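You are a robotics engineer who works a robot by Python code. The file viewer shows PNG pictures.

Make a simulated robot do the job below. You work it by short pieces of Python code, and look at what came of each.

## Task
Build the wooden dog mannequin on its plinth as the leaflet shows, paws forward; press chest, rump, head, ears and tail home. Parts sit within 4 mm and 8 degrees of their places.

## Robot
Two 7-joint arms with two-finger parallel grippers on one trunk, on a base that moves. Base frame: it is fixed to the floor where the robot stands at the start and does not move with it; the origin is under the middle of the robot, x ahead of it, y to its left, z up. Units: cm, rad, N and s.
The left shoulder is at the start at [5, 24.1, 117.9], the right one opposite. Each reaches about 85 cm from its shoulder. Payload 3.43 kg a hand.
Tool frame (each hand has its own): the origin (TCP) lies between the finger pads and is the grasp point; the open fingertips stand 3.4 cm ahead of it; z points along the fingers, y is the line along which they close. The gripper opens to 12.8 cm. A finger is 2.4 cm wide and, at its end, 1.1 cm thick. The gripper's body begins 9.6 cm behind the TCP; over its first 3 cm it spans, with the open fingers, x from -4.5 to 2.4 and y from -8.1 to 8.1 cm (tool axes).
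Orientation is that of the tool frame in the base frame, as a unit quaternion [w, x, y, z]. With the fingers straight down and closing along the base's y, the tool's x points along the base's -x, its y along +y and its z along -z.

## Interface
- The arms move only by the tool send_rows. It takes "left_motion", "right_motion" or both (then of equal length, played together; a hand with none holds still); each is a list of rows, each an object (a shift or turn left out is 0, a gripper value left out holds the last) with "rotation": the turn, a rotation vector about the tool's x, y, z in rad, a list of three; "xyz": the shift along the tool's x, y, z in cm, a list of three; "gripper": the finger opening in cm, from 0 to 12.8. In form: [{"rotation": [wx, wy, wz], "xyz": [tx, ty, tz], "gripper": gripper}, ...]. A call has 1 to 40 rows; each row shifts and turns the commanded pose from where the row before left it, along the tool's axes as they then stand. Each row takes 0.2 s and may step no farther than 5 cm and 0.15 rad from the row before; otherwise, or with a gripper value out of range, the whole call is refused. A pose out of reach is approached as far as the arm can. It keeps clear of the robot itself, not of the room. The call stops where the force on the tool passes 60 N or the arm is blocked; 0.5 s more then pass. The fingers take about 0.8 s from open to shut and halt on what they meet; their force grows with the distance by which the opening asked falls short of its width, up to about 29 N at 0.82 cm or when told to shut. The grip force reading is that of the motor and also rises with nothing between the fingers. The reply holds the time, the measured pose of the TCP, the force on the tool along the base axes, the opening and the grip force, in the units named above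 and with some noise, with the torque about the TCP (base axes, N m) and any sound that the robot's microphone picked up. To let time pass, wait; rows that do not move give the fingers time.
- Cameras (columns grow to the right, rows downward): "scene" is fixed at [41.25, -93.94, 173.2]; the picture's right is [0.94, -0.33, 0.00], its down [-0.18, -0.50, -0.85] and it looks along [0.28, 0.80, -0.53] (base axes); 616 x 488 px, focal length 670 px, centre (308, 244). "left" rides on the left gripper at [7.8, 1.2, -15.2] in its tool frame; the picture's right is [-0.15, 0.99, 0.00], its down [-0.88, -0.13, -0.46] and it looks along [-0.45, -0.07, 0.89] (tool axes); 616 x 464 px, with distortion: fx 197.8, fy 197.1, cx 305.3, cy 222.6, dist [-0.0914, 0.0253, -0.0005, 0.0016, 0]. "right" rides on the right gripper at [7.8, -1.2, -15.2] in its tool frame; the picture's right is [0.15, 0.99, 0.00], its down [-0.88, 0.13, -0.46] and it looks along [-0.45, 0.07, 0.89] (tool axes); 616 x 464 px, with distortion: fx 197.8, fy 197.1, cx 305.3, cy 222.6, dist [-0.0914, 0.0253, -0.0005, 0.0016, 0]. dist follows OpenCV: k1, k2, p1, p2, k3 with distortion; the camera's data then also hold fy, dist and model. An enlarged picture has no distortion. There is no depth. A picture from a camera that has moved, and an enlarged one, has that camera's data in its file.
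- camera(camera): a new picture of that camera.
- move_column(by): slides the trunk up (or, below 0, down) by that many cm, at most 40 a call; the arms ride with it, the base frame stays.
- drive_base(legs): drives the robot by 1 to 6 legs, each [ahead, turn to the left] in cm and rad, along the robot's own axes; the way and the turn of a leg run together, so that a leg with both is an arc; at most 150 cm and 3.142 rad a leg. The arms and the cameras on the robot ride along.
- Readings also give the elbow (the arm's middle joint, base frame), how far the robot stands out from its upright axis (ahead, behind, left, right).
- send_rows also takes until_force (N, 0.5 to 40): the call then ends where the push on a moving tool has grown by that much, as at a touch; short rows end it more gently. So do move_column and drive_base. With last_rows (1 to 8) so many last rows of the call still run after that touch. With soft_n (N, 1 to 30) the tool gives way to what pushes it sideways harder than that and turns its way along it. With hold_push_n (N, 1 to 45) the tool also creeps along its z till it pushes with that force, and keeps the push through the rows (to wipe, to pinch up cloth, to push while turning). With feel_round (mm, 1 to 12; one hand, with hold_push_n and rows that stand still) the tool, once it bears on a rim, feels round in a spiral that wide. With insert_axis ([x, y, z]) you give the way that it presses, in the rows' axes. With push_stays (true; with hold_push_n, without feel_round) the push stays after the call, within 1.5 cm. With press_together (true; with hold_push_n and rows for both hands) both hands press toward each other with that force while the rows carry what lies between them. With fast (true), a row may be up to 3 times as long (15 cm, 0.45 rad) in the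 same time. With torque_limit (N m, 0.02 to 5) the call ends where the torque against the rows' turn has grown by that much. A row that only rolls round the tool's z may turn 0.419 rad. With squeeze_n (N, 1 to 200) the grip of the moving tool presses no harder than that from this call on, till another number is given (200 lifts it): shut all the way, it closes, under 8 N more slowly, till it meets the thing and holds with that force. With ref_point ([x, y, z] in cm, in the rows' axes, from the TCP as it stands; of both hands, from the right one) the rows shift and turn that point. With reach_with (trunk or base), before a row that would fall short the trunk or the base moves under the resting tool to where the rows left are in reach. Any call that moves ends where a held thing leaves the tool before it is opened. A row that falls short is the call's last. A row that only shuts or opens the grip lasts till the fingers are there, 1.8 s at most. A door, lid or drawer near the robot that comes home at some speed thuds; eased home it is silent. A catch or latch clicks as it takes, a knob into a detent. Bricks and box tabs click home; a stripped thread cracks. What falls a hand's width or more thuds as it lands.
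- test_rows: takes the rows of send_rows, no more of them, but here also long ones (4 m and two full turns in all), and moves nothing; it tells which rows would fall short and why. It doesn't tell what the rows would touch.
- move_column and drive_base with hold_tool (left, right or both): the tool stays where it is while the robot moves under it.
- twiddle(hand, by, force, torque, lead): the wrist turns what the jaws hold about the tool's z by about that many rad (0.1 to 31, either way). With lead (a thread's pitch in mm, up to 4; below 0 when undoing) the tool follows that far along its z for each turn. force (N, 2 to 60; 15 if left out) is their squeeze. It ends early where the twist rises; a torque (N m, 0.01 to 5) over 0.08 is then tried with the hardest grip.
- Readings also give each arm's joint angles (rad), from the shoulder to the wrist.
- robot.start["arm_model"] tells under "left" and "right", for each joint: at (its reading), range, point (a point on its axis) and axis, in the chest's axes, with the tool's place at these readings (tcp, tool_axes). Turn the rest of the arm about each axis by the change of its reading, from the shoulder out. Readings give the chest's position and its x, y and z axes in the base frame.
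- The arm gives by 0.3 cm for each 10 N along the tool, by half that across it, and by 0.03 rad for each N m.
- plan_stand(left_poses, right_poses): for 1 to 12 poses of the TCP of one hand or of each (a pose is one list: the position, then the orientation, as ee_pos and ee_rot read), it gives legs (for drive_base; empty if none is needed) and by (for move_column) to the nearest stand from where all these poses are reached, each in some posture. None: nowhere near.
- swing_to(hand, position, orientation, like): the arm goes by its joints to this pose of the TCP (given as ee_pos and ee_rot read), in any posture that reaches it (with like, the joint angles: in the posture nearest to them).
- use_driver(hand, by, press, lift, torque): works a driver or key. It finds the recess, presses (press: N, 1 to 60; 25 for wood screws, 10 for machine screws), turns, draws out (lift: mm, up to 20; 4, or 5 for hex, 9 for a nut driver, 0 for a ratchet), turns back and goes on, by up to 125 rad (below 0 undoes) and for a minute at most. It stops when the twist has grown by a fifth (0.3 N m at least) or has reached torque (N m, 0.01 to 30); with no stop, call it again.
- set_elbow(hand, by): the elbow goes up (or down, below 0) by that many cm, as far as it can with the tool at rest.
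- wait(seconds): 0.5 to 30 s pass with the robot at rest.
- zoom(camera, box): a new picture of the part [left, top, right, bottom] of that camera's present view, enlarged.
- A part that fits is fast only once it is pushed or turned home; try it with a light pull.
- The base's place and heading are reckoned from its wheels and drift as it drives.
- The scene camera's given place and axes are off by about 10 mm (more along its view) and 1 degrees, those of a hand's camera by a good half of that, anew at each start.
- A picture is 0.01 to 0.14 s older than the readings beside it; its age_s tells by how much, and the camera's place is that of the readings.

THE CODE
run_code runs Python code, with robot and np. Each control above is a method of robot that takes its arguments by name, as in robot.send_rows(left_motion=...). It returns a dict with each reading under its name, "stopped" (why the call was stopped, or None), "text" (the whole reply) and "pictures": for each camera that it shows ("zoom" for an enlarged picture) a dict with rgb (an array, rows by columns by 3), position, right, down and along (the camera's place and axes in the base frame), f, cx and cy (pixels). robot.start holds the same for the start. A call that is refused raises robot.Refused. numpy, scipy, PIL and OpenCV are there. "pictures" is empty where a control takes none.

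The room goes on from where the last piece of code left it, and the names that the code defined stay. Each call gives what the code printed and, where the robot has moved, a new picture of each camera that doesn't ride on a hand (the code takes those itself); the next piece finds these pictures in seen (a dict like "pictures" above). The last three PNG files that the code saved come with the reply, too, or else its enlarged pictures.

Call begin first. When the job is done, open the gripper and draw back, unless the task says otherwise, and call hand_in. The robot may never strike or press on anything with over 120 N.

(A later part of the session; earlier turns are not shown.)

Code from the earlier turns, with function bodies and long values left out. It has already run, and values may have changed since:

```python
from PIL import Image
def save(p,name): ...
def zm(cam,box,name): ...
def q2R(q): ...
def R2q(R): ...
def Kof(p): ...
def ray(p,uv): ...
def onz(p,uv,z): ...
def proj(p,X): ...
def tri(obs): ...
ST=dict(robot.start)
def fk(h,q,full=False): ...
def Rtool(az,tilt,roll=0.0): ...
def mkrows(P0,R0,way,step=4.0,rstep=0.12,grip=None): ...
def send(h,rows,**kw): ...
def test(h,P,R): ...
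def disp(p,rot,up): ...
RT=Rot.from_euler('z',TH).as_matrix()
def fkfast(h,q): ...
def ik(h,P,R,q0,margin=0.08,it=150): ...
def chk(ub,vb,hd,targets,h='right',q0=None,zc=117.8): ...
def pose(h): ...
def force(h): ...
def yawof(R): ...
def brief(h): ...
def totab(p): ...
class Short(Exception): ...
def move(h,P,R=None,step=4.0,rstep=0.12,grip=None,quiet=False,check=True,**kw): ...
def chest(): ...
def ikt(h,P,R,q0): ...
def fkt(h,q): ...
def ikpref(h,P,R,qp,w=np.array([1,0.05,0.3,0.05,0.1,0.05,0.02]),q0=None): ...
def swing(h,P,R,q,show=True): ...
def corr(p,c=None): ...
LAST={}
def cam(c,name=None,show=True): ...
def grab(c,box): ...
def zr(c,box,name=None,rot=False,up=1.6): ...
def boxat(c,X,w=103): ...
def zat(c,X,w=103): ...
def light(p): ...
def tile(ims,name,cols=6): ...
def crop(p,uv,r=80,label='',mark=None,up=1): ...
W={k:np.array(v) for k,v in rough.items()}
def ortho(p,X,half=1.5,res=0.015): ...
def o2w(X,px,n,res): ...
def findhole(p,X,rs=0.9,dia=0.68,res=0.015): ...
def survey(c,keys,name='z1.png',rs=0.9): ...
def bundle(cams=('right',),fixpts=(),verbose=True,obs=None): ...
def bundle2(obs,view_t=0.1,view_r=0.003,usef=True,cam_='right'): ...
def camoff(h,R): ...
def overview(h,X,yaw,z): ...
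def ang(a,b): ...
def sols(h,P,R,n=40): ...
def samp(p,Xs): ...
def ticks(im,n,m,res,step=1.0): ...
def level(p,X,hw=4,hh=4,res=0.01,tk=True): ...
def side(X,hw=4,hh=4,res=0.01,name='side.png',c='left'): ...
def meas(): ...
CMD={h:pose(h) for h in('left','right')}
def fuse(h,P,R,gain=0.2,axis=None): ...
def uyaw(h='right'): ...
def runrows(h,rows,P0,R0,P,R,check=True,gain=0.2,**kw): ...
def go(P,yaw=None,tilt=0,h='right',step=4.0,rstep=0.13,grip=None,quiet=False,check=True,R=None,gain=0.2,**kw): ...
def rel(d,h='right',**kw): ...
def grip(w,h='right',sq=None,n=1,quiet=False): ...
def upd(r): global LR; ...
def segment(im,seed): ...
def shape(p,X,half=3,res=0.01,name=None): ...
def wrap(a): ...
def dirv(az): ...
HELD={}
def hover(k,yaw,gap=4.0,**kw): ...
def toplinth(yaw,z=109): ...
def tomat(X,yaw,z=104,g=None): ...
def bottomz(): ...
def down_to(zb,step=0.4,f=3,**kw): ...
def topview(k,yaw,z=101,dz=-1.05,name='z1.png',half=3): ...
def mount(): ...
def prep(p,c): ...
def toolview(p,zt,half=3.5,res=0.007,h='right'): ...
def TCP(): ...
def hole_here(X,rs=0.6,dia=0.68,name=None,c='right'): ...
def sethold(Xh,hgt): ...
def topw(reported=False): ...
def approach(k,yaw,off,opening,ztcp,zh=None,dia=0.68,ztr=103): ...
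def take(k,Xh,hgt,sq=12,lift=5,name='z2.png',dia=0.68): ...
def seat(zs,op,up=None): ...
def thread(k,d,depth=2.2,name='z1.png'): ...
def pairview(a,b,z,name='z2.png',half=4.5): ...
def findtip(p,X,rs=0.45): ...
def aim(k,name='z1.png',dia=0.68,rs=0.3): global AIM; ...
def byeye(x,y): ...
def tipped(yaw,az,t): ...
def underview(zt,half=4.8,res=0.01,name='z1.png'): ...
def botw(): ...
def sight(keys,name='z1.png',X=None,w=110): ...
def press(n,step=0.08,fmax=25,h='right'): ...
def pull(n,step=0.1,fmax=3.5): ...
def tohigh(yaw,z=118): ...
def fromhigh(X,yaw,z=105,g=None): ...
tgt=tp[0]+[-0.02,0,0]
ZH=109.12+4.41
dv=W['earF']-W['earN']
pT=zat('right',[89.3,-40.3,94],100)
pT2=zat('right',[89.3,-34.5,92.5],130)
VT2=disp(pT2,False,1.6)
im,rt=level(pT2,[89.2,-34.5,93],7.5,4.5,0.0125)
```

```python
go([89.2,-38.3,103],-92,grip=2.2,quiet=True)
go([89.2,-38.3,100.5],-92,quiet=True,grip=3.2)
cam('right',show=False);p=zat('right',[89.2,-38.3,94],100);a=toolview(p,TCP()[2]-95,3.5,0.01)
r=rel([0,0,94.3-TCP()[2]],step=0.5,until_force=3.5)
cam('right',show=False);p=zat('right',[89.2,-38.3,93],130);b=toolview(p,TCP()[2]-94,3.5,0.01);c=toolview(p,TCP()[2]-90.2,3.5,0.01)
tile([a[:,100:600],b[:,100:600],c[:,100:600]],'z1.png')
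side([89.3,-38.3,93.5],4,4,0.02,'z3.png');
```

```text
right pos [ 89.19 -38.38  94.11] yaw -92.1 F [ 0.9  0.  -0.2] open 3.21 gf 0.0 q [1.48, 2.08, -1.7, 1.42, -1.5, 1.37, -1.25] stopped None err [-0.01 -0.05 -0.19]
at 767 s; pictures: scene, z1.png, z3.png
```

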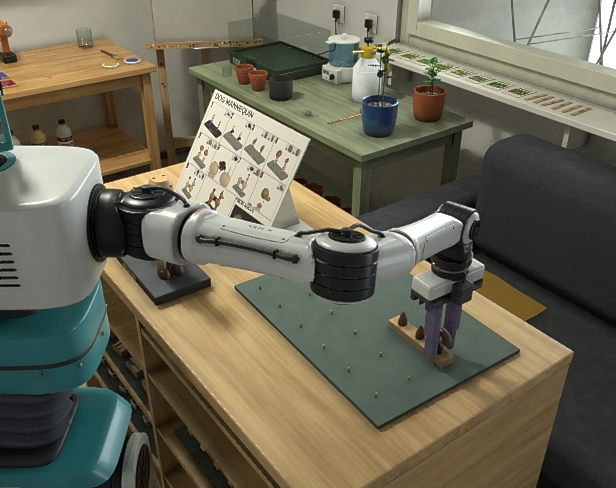

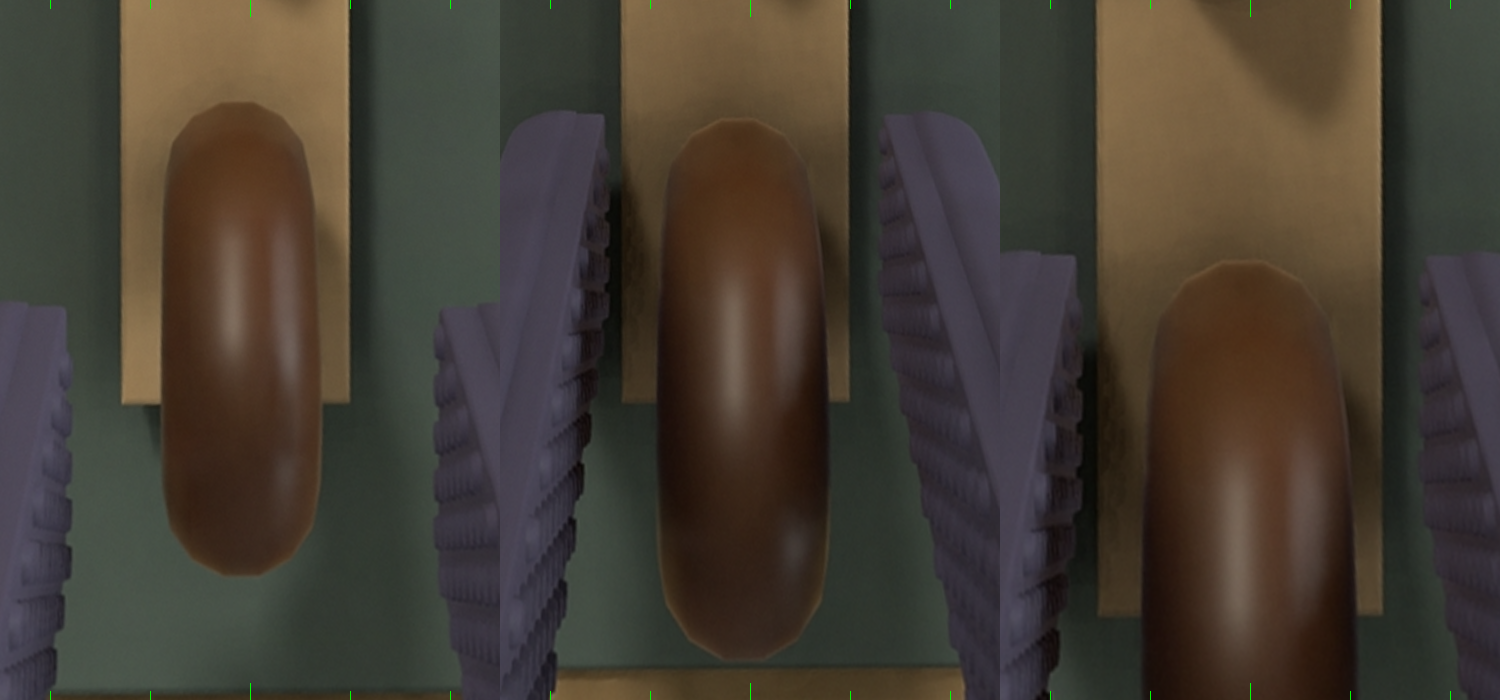

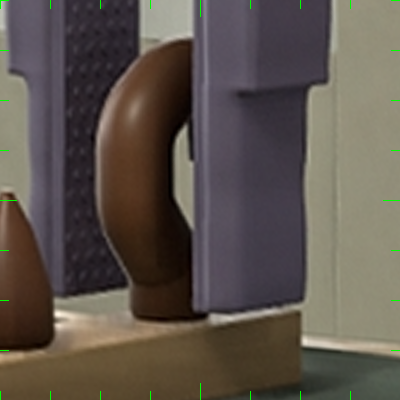

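```python
rel(-0.1*CMD['right'][1][:,1],quiet=True,grip=2.2)
upd(robot.wait(seconds=0.5))
r=rel([0,0,-1.3],step=0.12,until_force=2.2)
ZBL=TCP()[2]-3.4;print('block top',ZBL)
rel([0,0,0.3],quiet=True)
grip(0,sq=20,n=2)
ZBt=TCP()[2]-ZBL
r=rel([0,0,2.0],step=0.3,until_force=8)
assert not r['stopped']
rel([0,0,4])
cam('right',show=False);p=zat('right',TCP(),130);Image.fromarray(toolview(p,0,3.5,0.01)).save('z1.png')
side(TCP()+[0,0,-2],4,5,0.015,'z3.png');
```

```text
right pos [ 89.09 -38.28  93.79] yaw -92.1 F [-0.   0.6  0.5] open 2.23 gf 0.0 q [1.48, 2.08, -1.71, 1.42, -1.49, 1.35, -1.25] stopped stopped in row 5 (right hand): the force on the tool changed by as much as was asked err [-0.01  0.05  0.79]
block top 90.38999999999999
right pos [ 88.98 -38.34  94.15] yaw -92.1 F [ 0.6  0.1 -0.5] open 1.58 gf 15.5 q [1.48, 2.08, -1.7, 1.43, -1.49, 1.36, -1.25] stopped None
right pos [ 89.12 -38.36  96.17] yaw -92.1 F [-0.1 -0.3  0.4] open 1.58 gf 15.8 q [1.45, 2.09, -1.63, 1.44, -1.49, 1.42, -1.25] stopped None err [ 0.02 -0.03  0.08]
right pos [ 89.06 -38.35 100.08] yaw -92.1 F [ 0.1 -0.7 -0.2] open 1.58 gf 15.8 q [1.41, 2.1, -1.5, 1.44, -1.48, 1.52, -1.25] stopped None err [-0.04 -0.03 -0.01]
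at 774 s; pictures: scene, z1.png, z3.png
```

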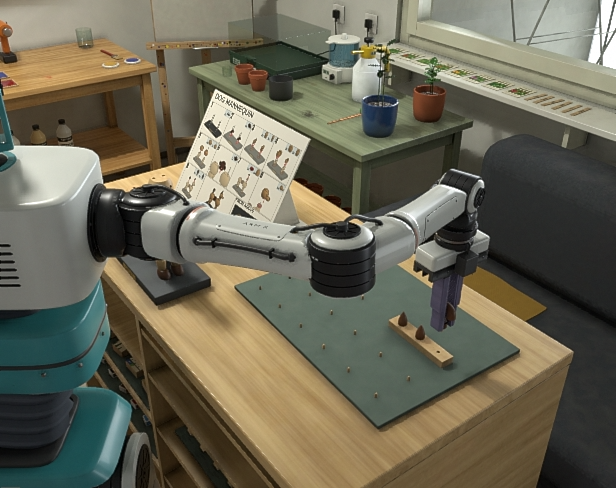

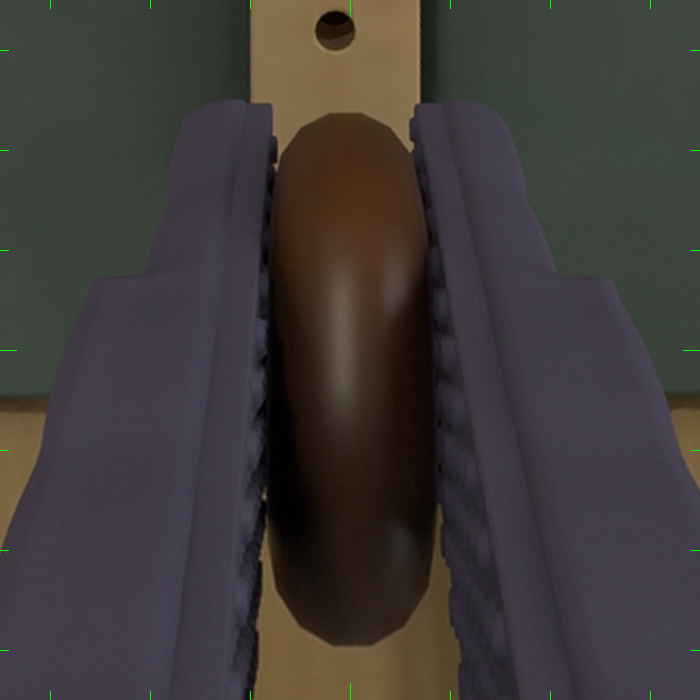

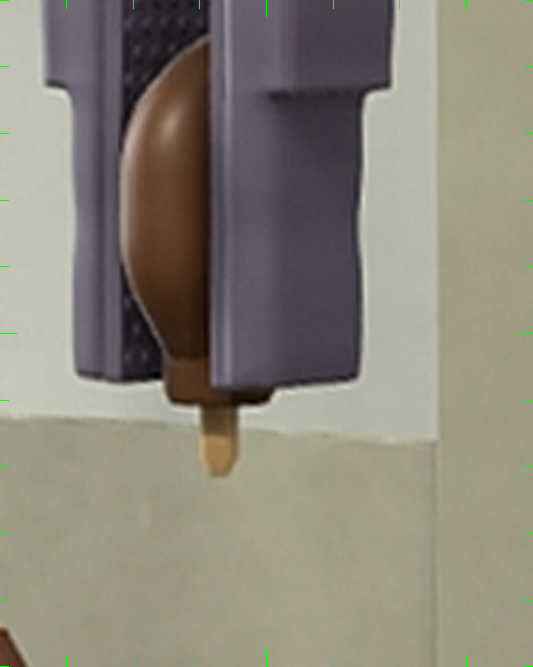

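```python
Xb,p=hole_here(np.array([89.1,-38.3,ZBL]),dia=0.66)
R=CMD['right'][1];o=R.T@(Xb-TCP());print(o)
HELD['bot']=np.array([o[0],0.0,ZBt])
W['tailH']=np.array([60.72,29.62,104.7])
go([*TCP()[:2],106],quiet=True);go([72,-5,107],-91.3,quiet=True);go([69,5,113],quiet=True);go([69,20,114.5],quiet=True);go([66,29,114.5],quiet=True)
go(W['tailH']+[0,0,6.0]-Rtool(-91.3,0)@HELD['bot'],-91.3)
go([43,35,106],h='left',R=Rtool(-12,95,180))
Xt,p=hole_here(W['tailH'],dia=0.66,name='z1.png')
d=Xt-botw();print(d)
rel([d[0],d[1],d[2]+1.1+0.6],step=1.5)
side(Xt+[0,0,1.2],3,2.5,0.006,'z2.png');print(LAST['left']['position'])
```

```text
hole [ 89.08 -38.27  90.39] dia 0.661 rel tcp [-0.02  0.06 -9.7 ]
[ 0.053 -0.026  9.7  ]
right pos [ 60.69  29.33 114.44] yaw -91.5 F [-0.3  0.2 -1. ] open 1.58 gf 15.9 q [1.84, 0.32, -1.5, 1.25, -1.37, 1.8, 0.36] stopped None err [-0.03 -0.24  0.04]
left pos [ 43.1   34.93 106.23] yaw 168.0 F [-0.1 -0.6  0.9] open 12.8 gf 0.1 q [0.34, 0.91, -0.65, 1.96, -0.58, 0.46, -1.62] stopped None err [ 0.1  -0.07  0.23]
hole [ 60.75  29.71 104.7 ] dia 0.663 rel tcp [ 0.03  0.19 -9.71]
[ 0.032  0.139 -6.008]
right pos [ 60.69  29.73 110.09] yaw -91.1 F [-0.1 -0.1 -0.5] open 1.58 gf 15.2 q [1.77, 0.34, -1.53, 1.3, -1.41, 1.72, 0.38] stopped None err [-0.05  0.07 -0.01]
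[ 27.306  37.1   112.521]
at 785 s; pictures: scene, z1.png, z2.png
```

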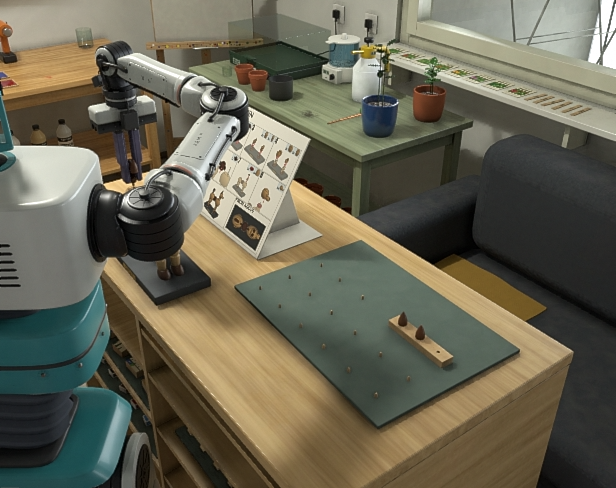

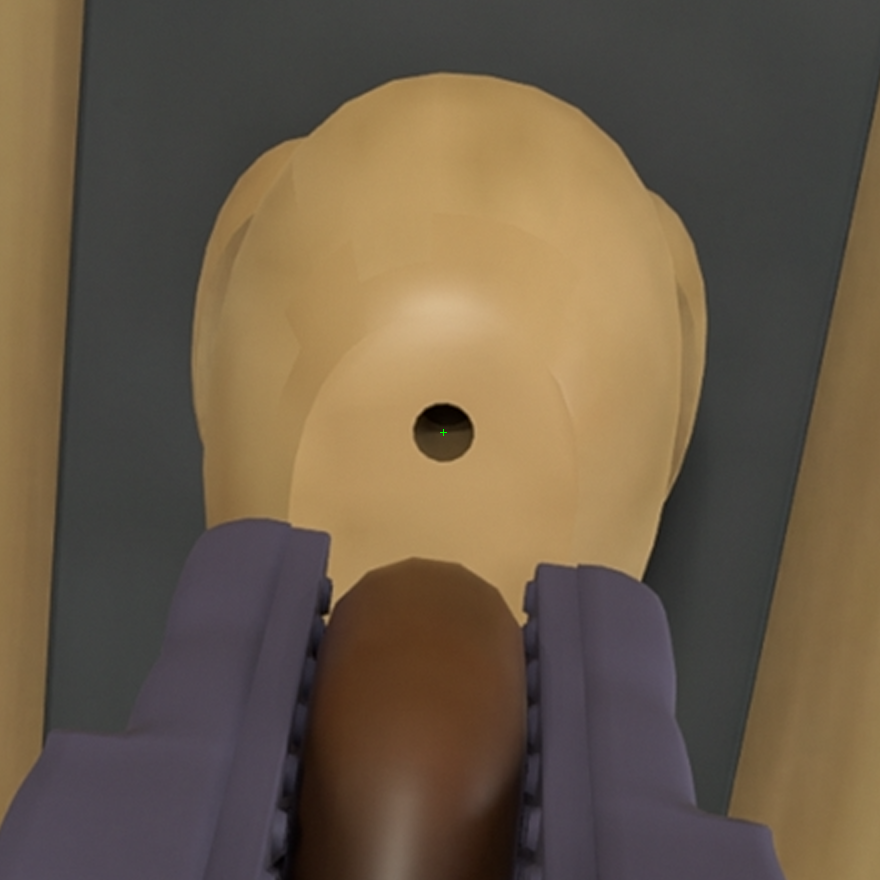

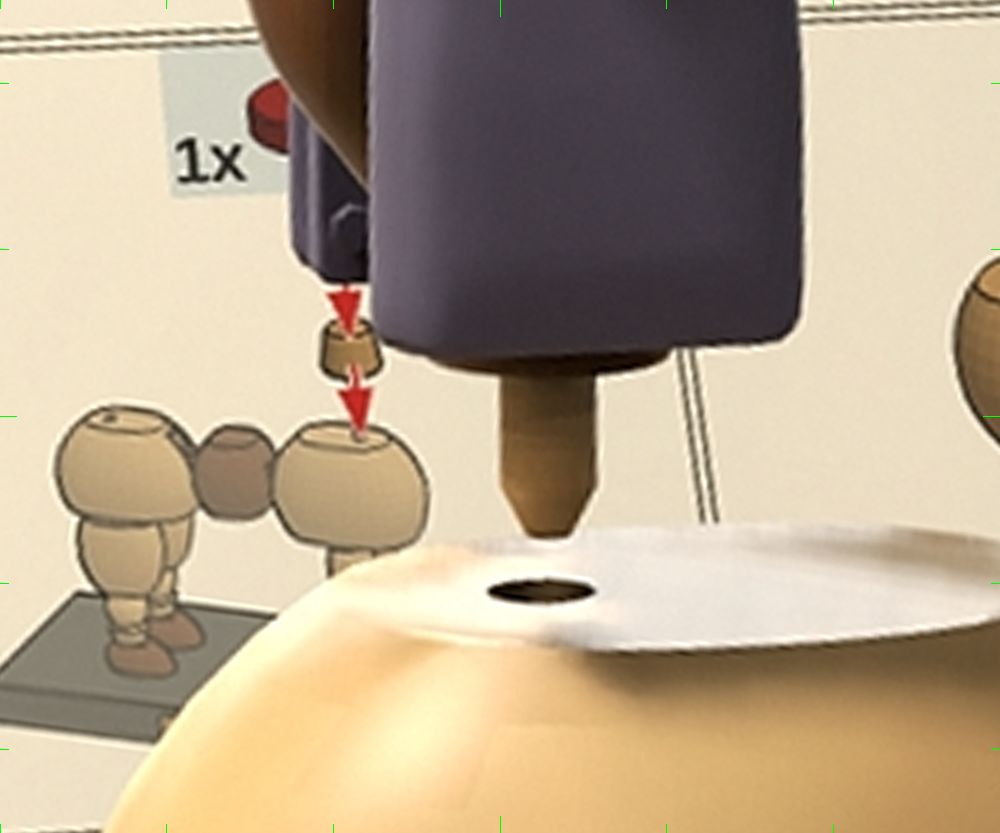

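```python
r=rel([0.01,0.04,-0.15],quiet=True)
r=rel([0,0,104.95-botw()[2]],step=0.15,until_force=4)
print('bottom',botw(),LR['right_moment'])
if botw()[2]<105.4: press(10,0.1,9)
side(Xt+[0,0,1.2],3,2.5,0.006,'z2.png');
```

```text
right pos [ 60.8   29.8  108.62] yaw -91.1 F [-0.9 -1.   0.1] open 1.58 gf 15.0 q [1.75, 0.35, -1.54, 1.32, -1.43, 1.7, 0.38] stopped None err [ 0.05  0.1  -0.03]
bottom [ 60.755  29.75  104.95 ] [0.0, 0.0, 0.0]
  >> heard : snap
cmd z 108.55 meas 108.65 F [-0.7 -3.1  0.6] open 1.58
cmd z 108.45 meas 108.65 F [-1.1 -2.4  1.8] open 1.58
cmd z 108.35 meas 108.65 F [-1.  -1.5  3. ] open 1.58
cmd z 108.25 meas 108.65 F [-0.6 -3.1  6. ] open 1.58
cmd z 108.15 meas 108.65 F [-0.7 -2.3  6.9] open 1.58
cmd z 108.05 meas 108.65 F [-0.1 -2.9  9.2] open 1.58
at 790 s; pictures: scene, z2.png
```

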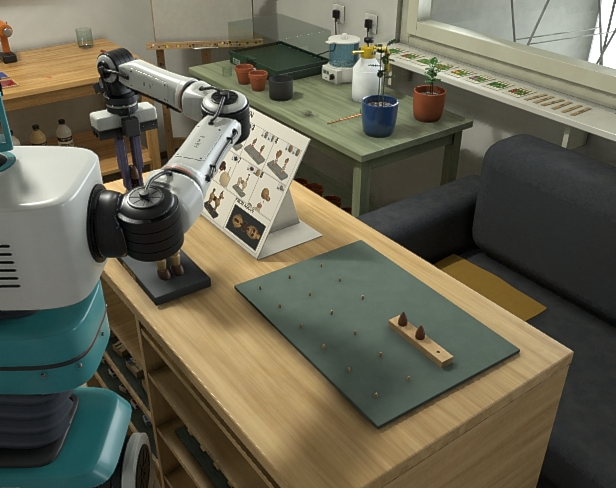

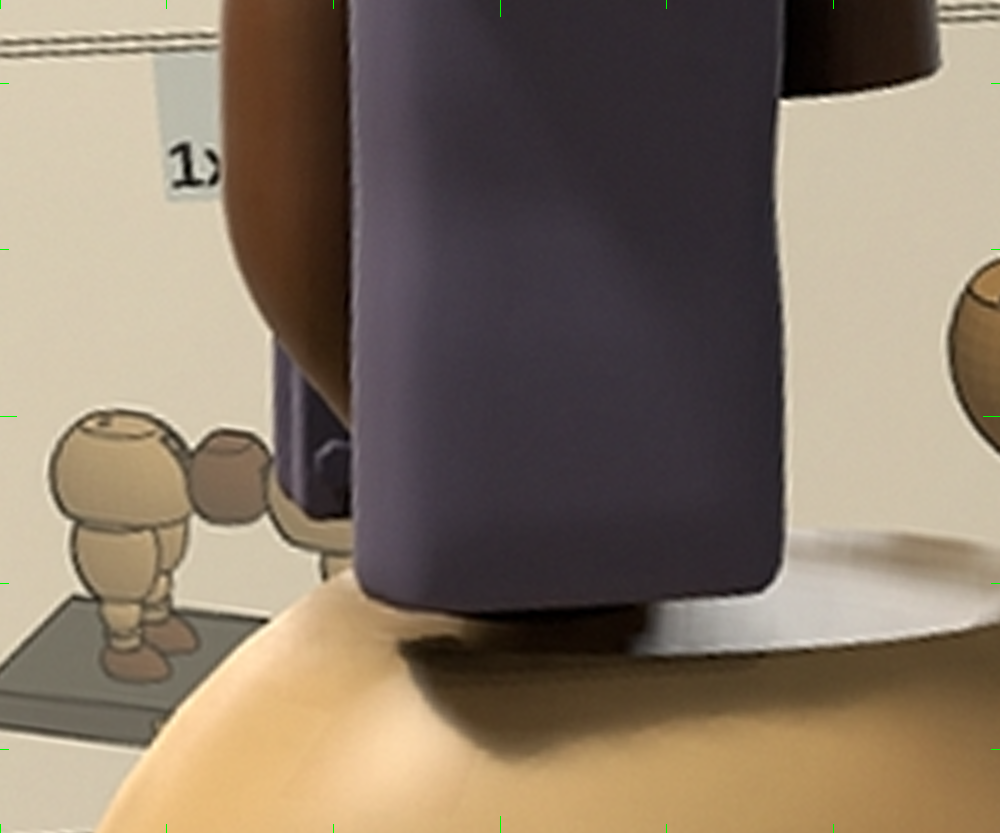

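```python
print(CMD['right'] if 'right' in CMD else CMD)
print(TCP(), force('right'))
```

```text
(array([ 60.755,  29.699, 108.05 ]), array([[ 0.024,  1.   , -0.   ],
       [ 1.   , -0.024, -0.   ],
       [-0.   , -0.   , -1.   ]]))
[ 60.755  29.699 108.05 ] [-0.094 -2.911  9.2  ]
at 790 s; pictures: none, as the robot has not moved
```

```python
rel([0,0,0.45],step=0.25); pull(6)
```

```text
right pos [ 60.78  29.78 108.65] yaw -91.0 F [-1.  -1.9  2.1] open 1.58 gf 15.6 q [1.75, 0.35, -1.54, 1.31, -1.43, 1.7, 0.37] stopped None err [0.03 0.09 0.15]
cmd z 108.60 meas 108.65 F [-0.9 -2.5 -0.3]
cmd z 108.70 meas 108.65 F [-2.3 -1.8 -1.9]
  >> heard : pop
cmd z 108.80 meas 108.75 F [-0.5 -1.  -1.7]
cmd z 108.90 meas 108.78 F [ 0.1 -1.3 -1.9]
cmd z 109.00 meas 108.95 F [-0.4 -0.3 -2.3]
cmd z 109.10 meas 109.13 F [-0.4 -1.1 -1.3]
at 793 s; pictures: scene
```

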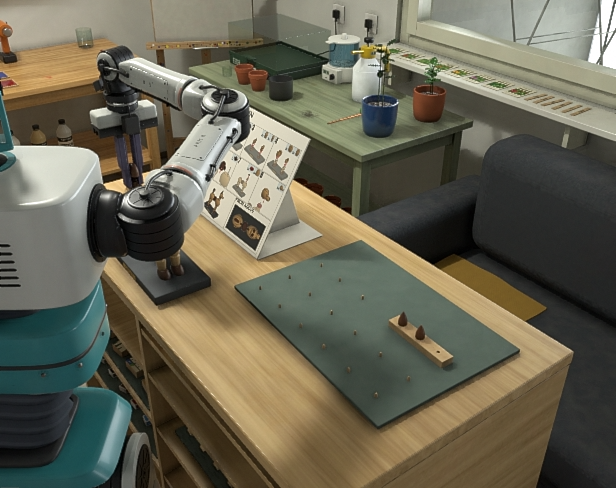

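```python
rel([0,0,-0.4],step=0.15); press(8,0.1,9)
```

```text
right pos [ 60.76  29.68 108.62] yaw -91.1 F [-0.8  0.5 -2.3] open 1.58 gf 15.8 q [1.75, 0.35, -1.54, 1.31, -1.43, 1.7, 0.38] stopped None err [ 0.01 -0.02 -0.08]
cmd z 108.60 meas 108.64 F [ 0.4  0.5 -1.5] open 1.58
cmd z 108.50 meas 108.57 F [-0.9  0.3 -1.5] open 1.58
cmd z 108.40 meas 108.40 F [ 0.5 -0.7 -0.6] open 1.58
cmd z 108.30 meas 108.39 F [ 0.3 -0.2  2. ] open 1.58
cmd z 108.20 meas 108.39 F [-0.4  0.2  4.7] open 1.58
cmd z 108.10 meas 108.39 F [0.4 0.4 5.2] open 1.58
cmd z 108.00 meas 108.39 F [0.2 0.4 8.1] open 1.58
cmd z 107.90 meas 108.39 F [ 0.3 -0.8  9.3] open 1.58
at 797 s; pictures: scene
```

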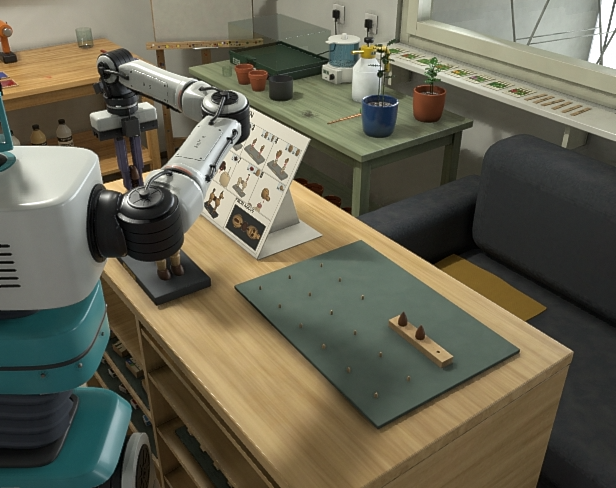

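```python
p,im,rt=side([60.7,29.7,104.5],hw=4.5,hh=4.5,res=0.01,name='side.png')
p2=cam('right',show=False);z=zat('right',[60.7,29.7,105.5],160);Image.fromarray(z['rgb']).save('rz.png')
print(W)
```

```text
{'shinA': array([74.31 , -0.478, 93.27 ]), 'thighA': array([81.778, -0.722, 93.459]), 'pawA': array([76.809, -9.01 , 90.469]), 'armA': array([ 73.803, -16.014,  92.048]), 'neck': array([ 78.743, -17.989,  91.452]), 'thighB': array([ 73.548, -23.779,  93.443]), 'shinB': array([ 81.016, -24.03 ,  93.232]), 'rump': array([ 89.79 , -10.883,  94.039]), 'chesttip': array([101.185, -13.54 ,  98.46 ]), 'hockA': array([101.851, -21.069,  91.83 ]), 'hockB': array([ 94.135, -26.647,  91.819]), 'collar': array([101.159, -28.841,  89.711]), 'pawB': array([ 79.917, -33.773,  90.436]), 'armB': array([ 80.506, -39.568,  92.017]), 'ear1': array([ 89.737, -29.729,  92.05 ]), 'ear2': array([ 89.466, -34.781,  92.112]), 'headL': array([ 99.231, -35.458,  93.21 ]), 'headR': array([ 97.298, -36.287,  93.197]), 'pawC': array([ 73.644, -36.687,  90.434]), 'pawD': array([101.924,  -0.942,  90.449]), 'tFN': array([ 58.889,  14.62 , 100.97 ]), 'tFF': array([ 62.083,  14.549, 100.97 ]), 'tRN': array([ 58.775,  28.617, 100.97 ]), 'tRF': array([ 62.773,  28.526, 100.97 ]), 'bFN': array([58.847, 14.612, 90.33 ]), 'bFF': array([62.088, 14.564, 90.33 ]), 'bRN': array([58.741, 28.553, 90.33 ]), 'bRF': array([62.751, 28.486, 90.33 ]), 'cFN': array([53.961,  7.869, 90.33 ]), 'cFF': array([66.672,  7.585, 90.33 ]), 'cRN': array([54.481, 35.49 , 90.33 ]), 'cRF': array([67.251, 35.363, 90.33 ]), 'rumpC': array([ 89.4 , -11.3 ,  94.04]), 'chestC': array([100.3, -11.2,  94.9]), 'waist': array([ 89.7, -20.6,  93.3]), 'tN': array([ 60.44,  14.02, 110.62]), 'headC': array([ 98.292, -36.37 ,  93.204]), 'earF':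 array([ 61.431,  14.13 , 113.53 ]), 'earN': array([ 59.329,  14.169, 113.53 ]), 'tail': array([ 89.3, -39.3,  94. ]), 'tailH': array([ 60.72,  29.62, 104.7 ])}
at 797 s; pictures: side.png, rz.png
```

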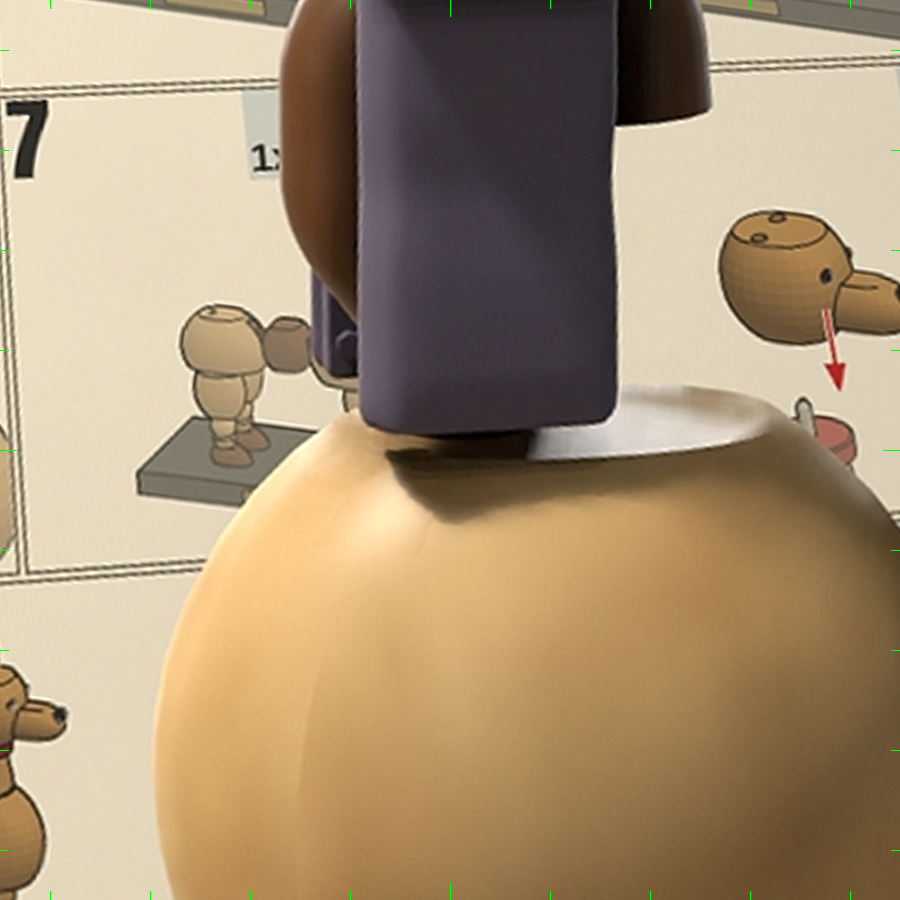

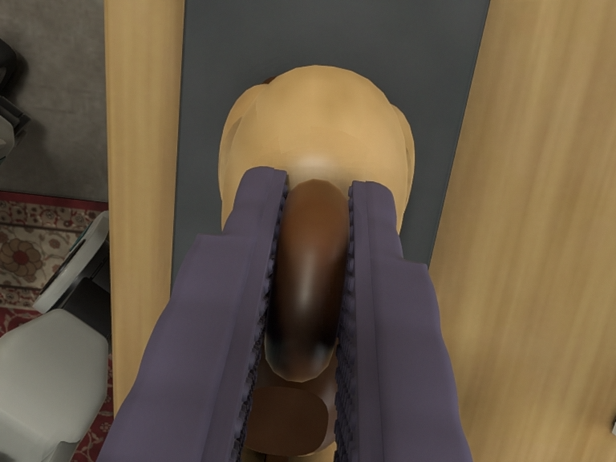

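```python
import os,time
fs=sorted([(os.path.getmtime(f),f) for f in os.listdir('.') if f.endswith('.png')])
print([f for _,f in fs][-25:])
p,im,rt=side([60.6,25,100],hw=9,hh=7,res=0.016,name='sideA.png')
p,im,rt=side([58.8,28.6,98.3],hw=3.5,hh=2.5,res=0.007,name='sideB.png')
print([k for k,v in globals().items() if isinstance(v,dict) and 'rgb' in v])
```

```text
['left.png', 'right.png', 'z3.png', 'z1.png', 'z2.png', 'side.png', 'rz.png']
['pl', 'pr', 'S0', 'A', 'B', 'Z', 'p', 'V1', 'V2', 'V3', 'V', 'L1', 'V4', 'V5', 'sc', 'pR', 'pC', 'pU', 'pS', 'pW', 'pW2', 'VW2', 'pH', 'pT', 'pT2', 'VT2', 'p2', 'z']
at 797 s; pictures: sideA.png, sideB.png
```

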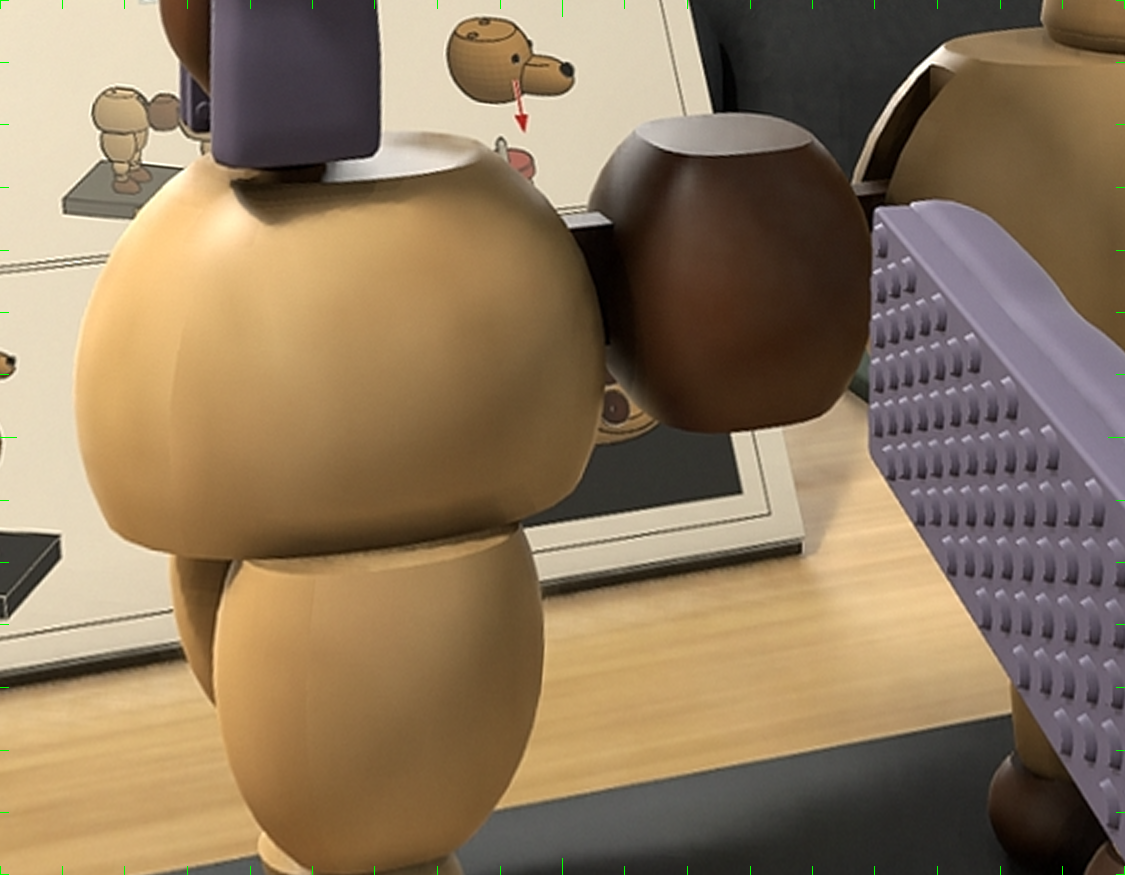

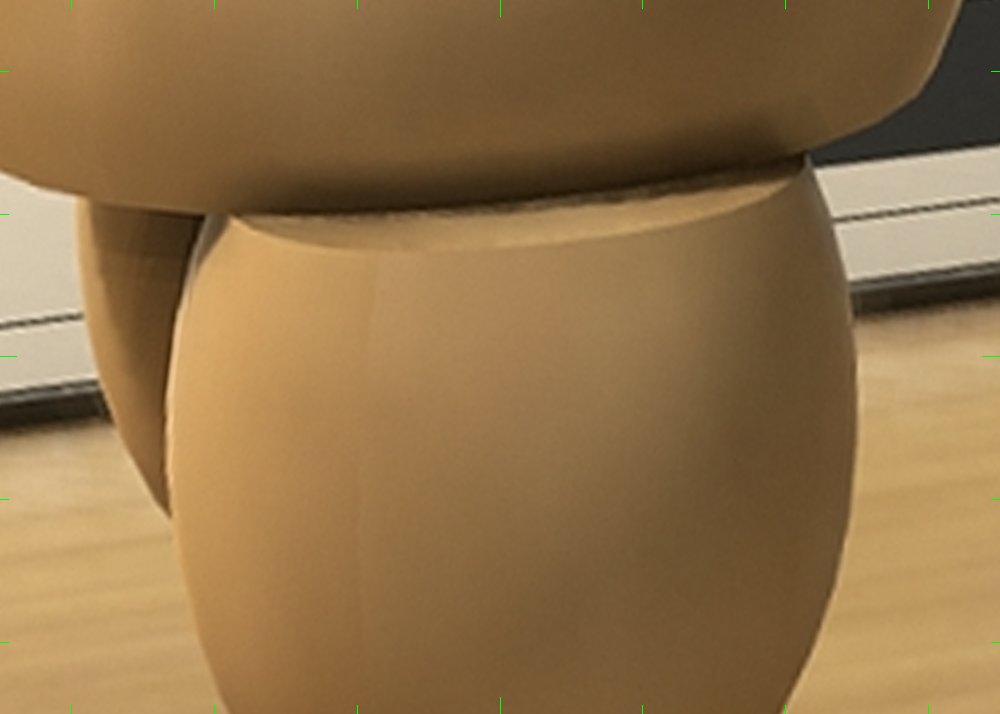

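```python
def mf(t=0.6):
    r=robot.wait(seconds=t);ST.update({k:v for k,v in r.items() if k!='pictures'})
    return RT.T@np.array(r['right_force'],float),pose('right')[0]
print(mf())
_,I0,_=side([60.6,27,101.5],hw=6,hh=5,res=0.012,name=None)
rel([0,0,0.5],step=0.25,quiet=True);print(TCP()[2],mf())
_,I1,_=side([60.6,27,101.5],hw=6,hh=5,res=0.012,name=None)
for i in range(4):
    rel([0,0,0.1],quiet=True,check=False);F,P=mf();print(TCP()[2].round(2),F.round(2),P.round(2))
    if F[2]<-3.2:break
_,I2,_=side([60.6,27,101.5],hw=6,hh=5,res=0.012,name=None)
Image.fromarray(I1).save('a1.png');Image.fromarray(I2).save('a2.png')
g1=I1.astype(float).mean(2);g2=I2.astype(float).mean(2)
Image.fromarray(np.clip(np.dstack([g1,g2,g2]),0,255).astype(np.uint8)).save('a3.png')
```

```text
(array([ 0.867, -1.224,  8.7  ]), array([ 60.764,  29.686, 108.39 ]))
108.40001230503009 (array([ 0.156,  0.16 , -0.4  ]), array([ 60.767,  29.695, 108.39 ]))
108.5 [-0.25 -0.13 -2.1 ] [ 60.78  29.69 108.44]
108.6 [ 0.41 -0.34 -2.2 ] [ 60.78  29.58 108.53]
108.7 [ 0.32  0.   -1.4 ] [ 60.85  29.78 108.66]
108.8 [-1.11  0.15 -2.  ] [ 60.85  29.78 108.7 ]
at 804 s; pictures: scene, a1.png, a2.png, a3.png
```

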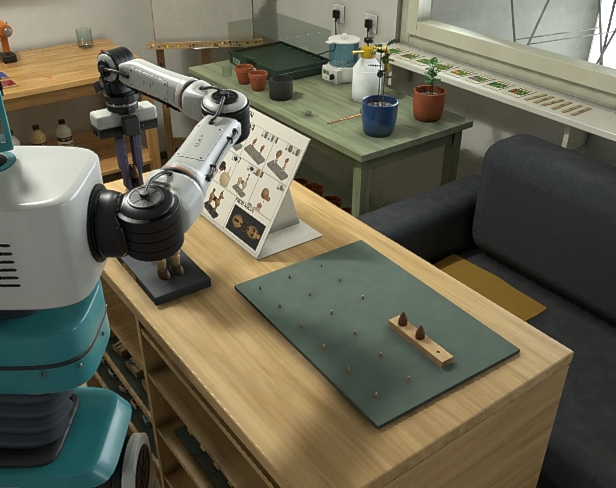

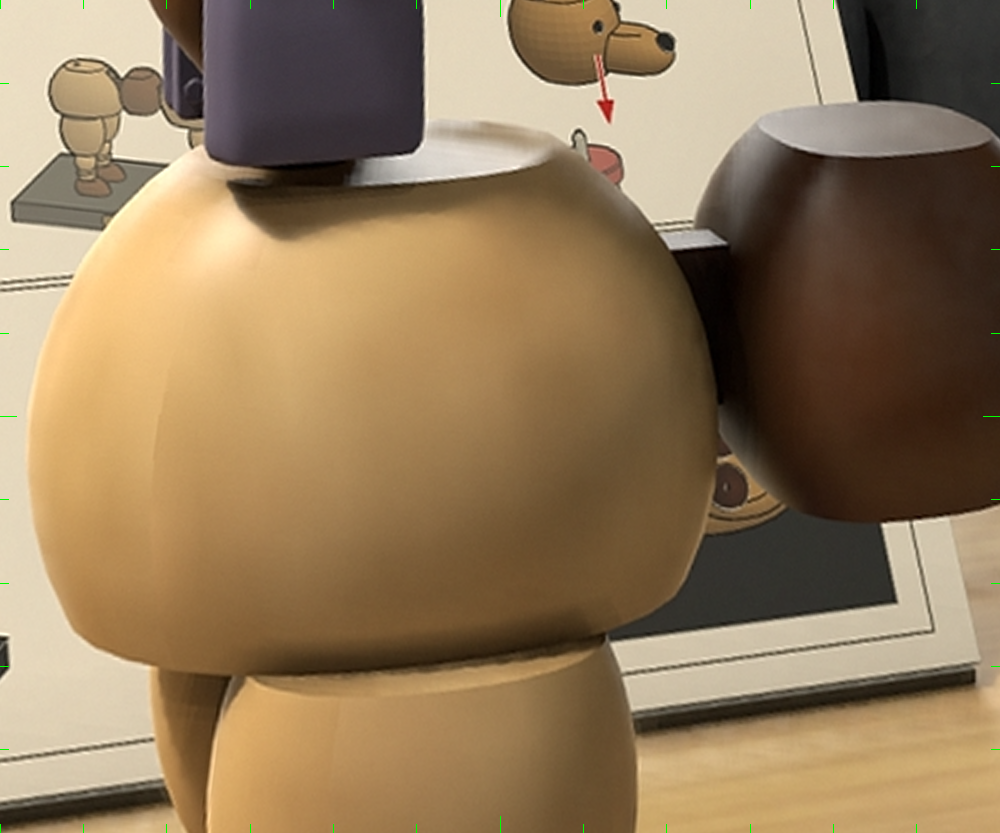

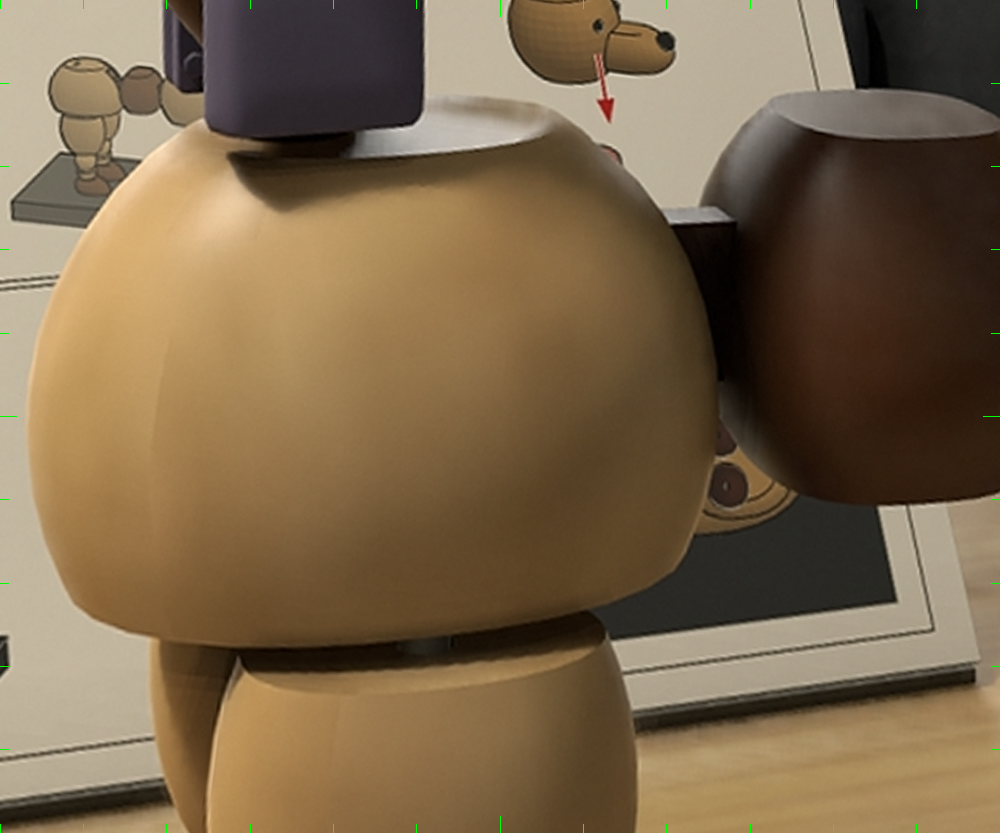

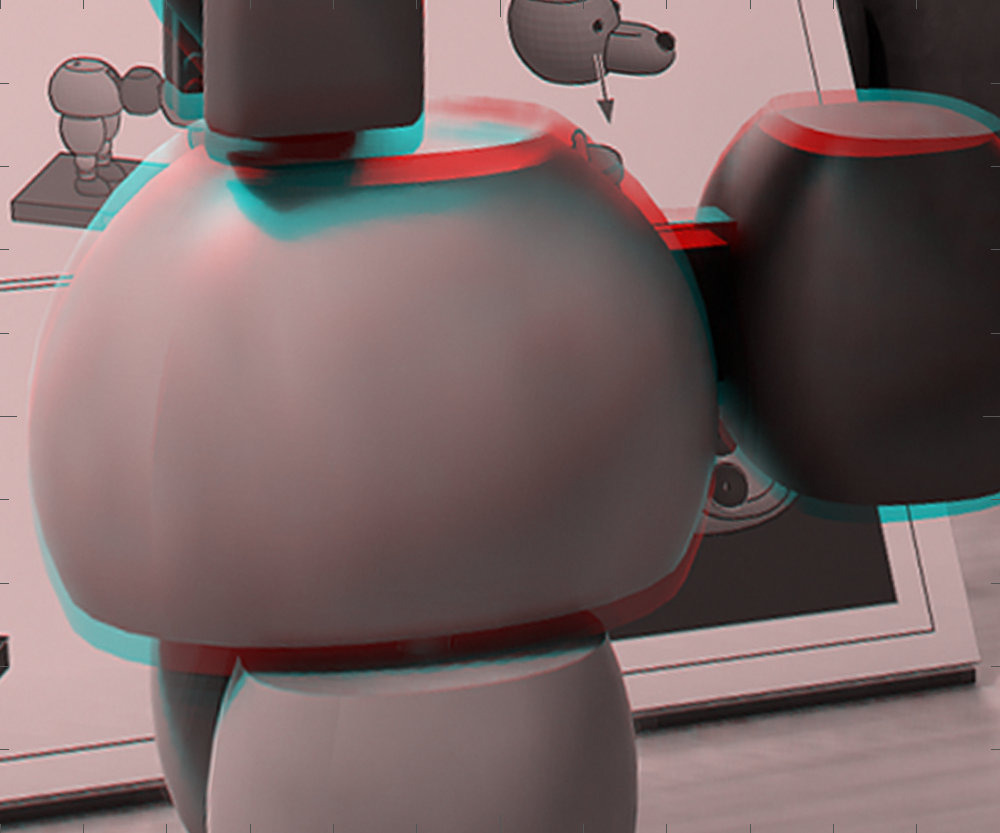

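```python
rel([0,0,-0.4],step=0.1); press(14,0.08,20)
```

```text
right pos [ 60.77  29.65 108.45] yaw -91.1 F [-0.8 -0.2 -1.8] open 1.58 gf 15.7 q [1.75, 0.35, -1.54, 1.32, -1.43, 1.7, 0.38] stopped None err [ 0.02 -0.05  0.05]
cmd z 108.32 meas 108.44 F [ 0.5 -0.3  1.4] open 1.58
cmd z 108.24 meas 108.44 F [-0.3 -0.7  3.8] open 1.58
cmd z 108.16 meas 108.44 F [ 0.5 -0.1  5.7] open 1.58
cmd z 108.08 meas 108.44 F [0.3 0.3 6.1] open 1.58
cmd z 108.00 meas 108.44 F [-0.1  0.   8.5] open 1.58
cmd z 107.92 meas 108.44 F [ 0.4 -0.4  9.4] open 1.58
cmd z 107.84 meas 108.44 F [ 1.1 -0.2 11.1] open 1.58
cmd z 107.76 meas 108.44 F [ 0.9 -0.5 10.7] open 1.58
cmd z 107.68 meas 108.43 F [ 1.2 -1.3 13.3] open 1.59
cmd z 107.60 meas 108.41 F [ 0.7 -1.7 13.9] open 1.59
cmd z 107.52 meas 108.31 F [ 0.8 -0.8 11.8] open 1.59
cmd z 107.44 meas 108.31 F [ 0.5  1.1 15.3] open 1.58
cmd z 107.36 meas 108.31 F [ 1.3  1.4 14.3] open 1.58
  >> heard : snap
cmd z 107.28 meas 108.29 F [ 0.6  1.  14.7] open 1.59
at 810 s; pictures: scene
```

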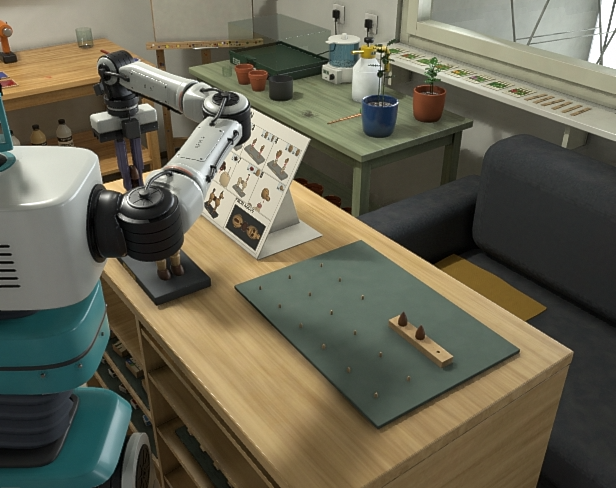

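```python
for i in range(12):
    rel([0,0,0.1],quiet=True,check=False);F=force('right');print('cmd z %.2f meas %.2f F'%(TCP()[2],pose('right')[0][2]),F.round(1))
    if F[2]<3: break
grip(3.4)
_,I3,_=side([60.6,27,101.5],hw=6,hh=5,res=0.012,name='a1.png')
g3=I3.astype(float).mean(2)
Image.fromarray(np.clip(np.dstack([g1,g3,g3]),0,255).astype(np.uint8)).save('a3.png')
```

```text
cmd z 107.38 meas 108.29 F [-1.  -0.7 11.2]
cmd z 107.48 meas 108.29 F [-1.1 -1.8  9.9]
cmd z 107.58 meas 108.29 F [-0.1 -0.3  8.7]
cmd z 107.68 meas 108.29 F [-0.7 -0.2  5.8]
cmd z 107.78 meas 108.29 F [-0.4 -1.   5. ]
cmd z 107.88 meas 108.37 F [-1.3 -1.4  5.8]
cmd z 107.98 meas 108.37 F [-0.2 -1.6  2.9]
right pos [ 60.66  29.68 108.21] yaw -91.1 F [-1.7  1.2  1.9] open 3.42 gf 0.8 q [1.74, 0.36, -1.54, 1.33, -1.44, 1.69, 0.38] stopped None
at 815 s; pictures: scene, a1.png, a3.png
```

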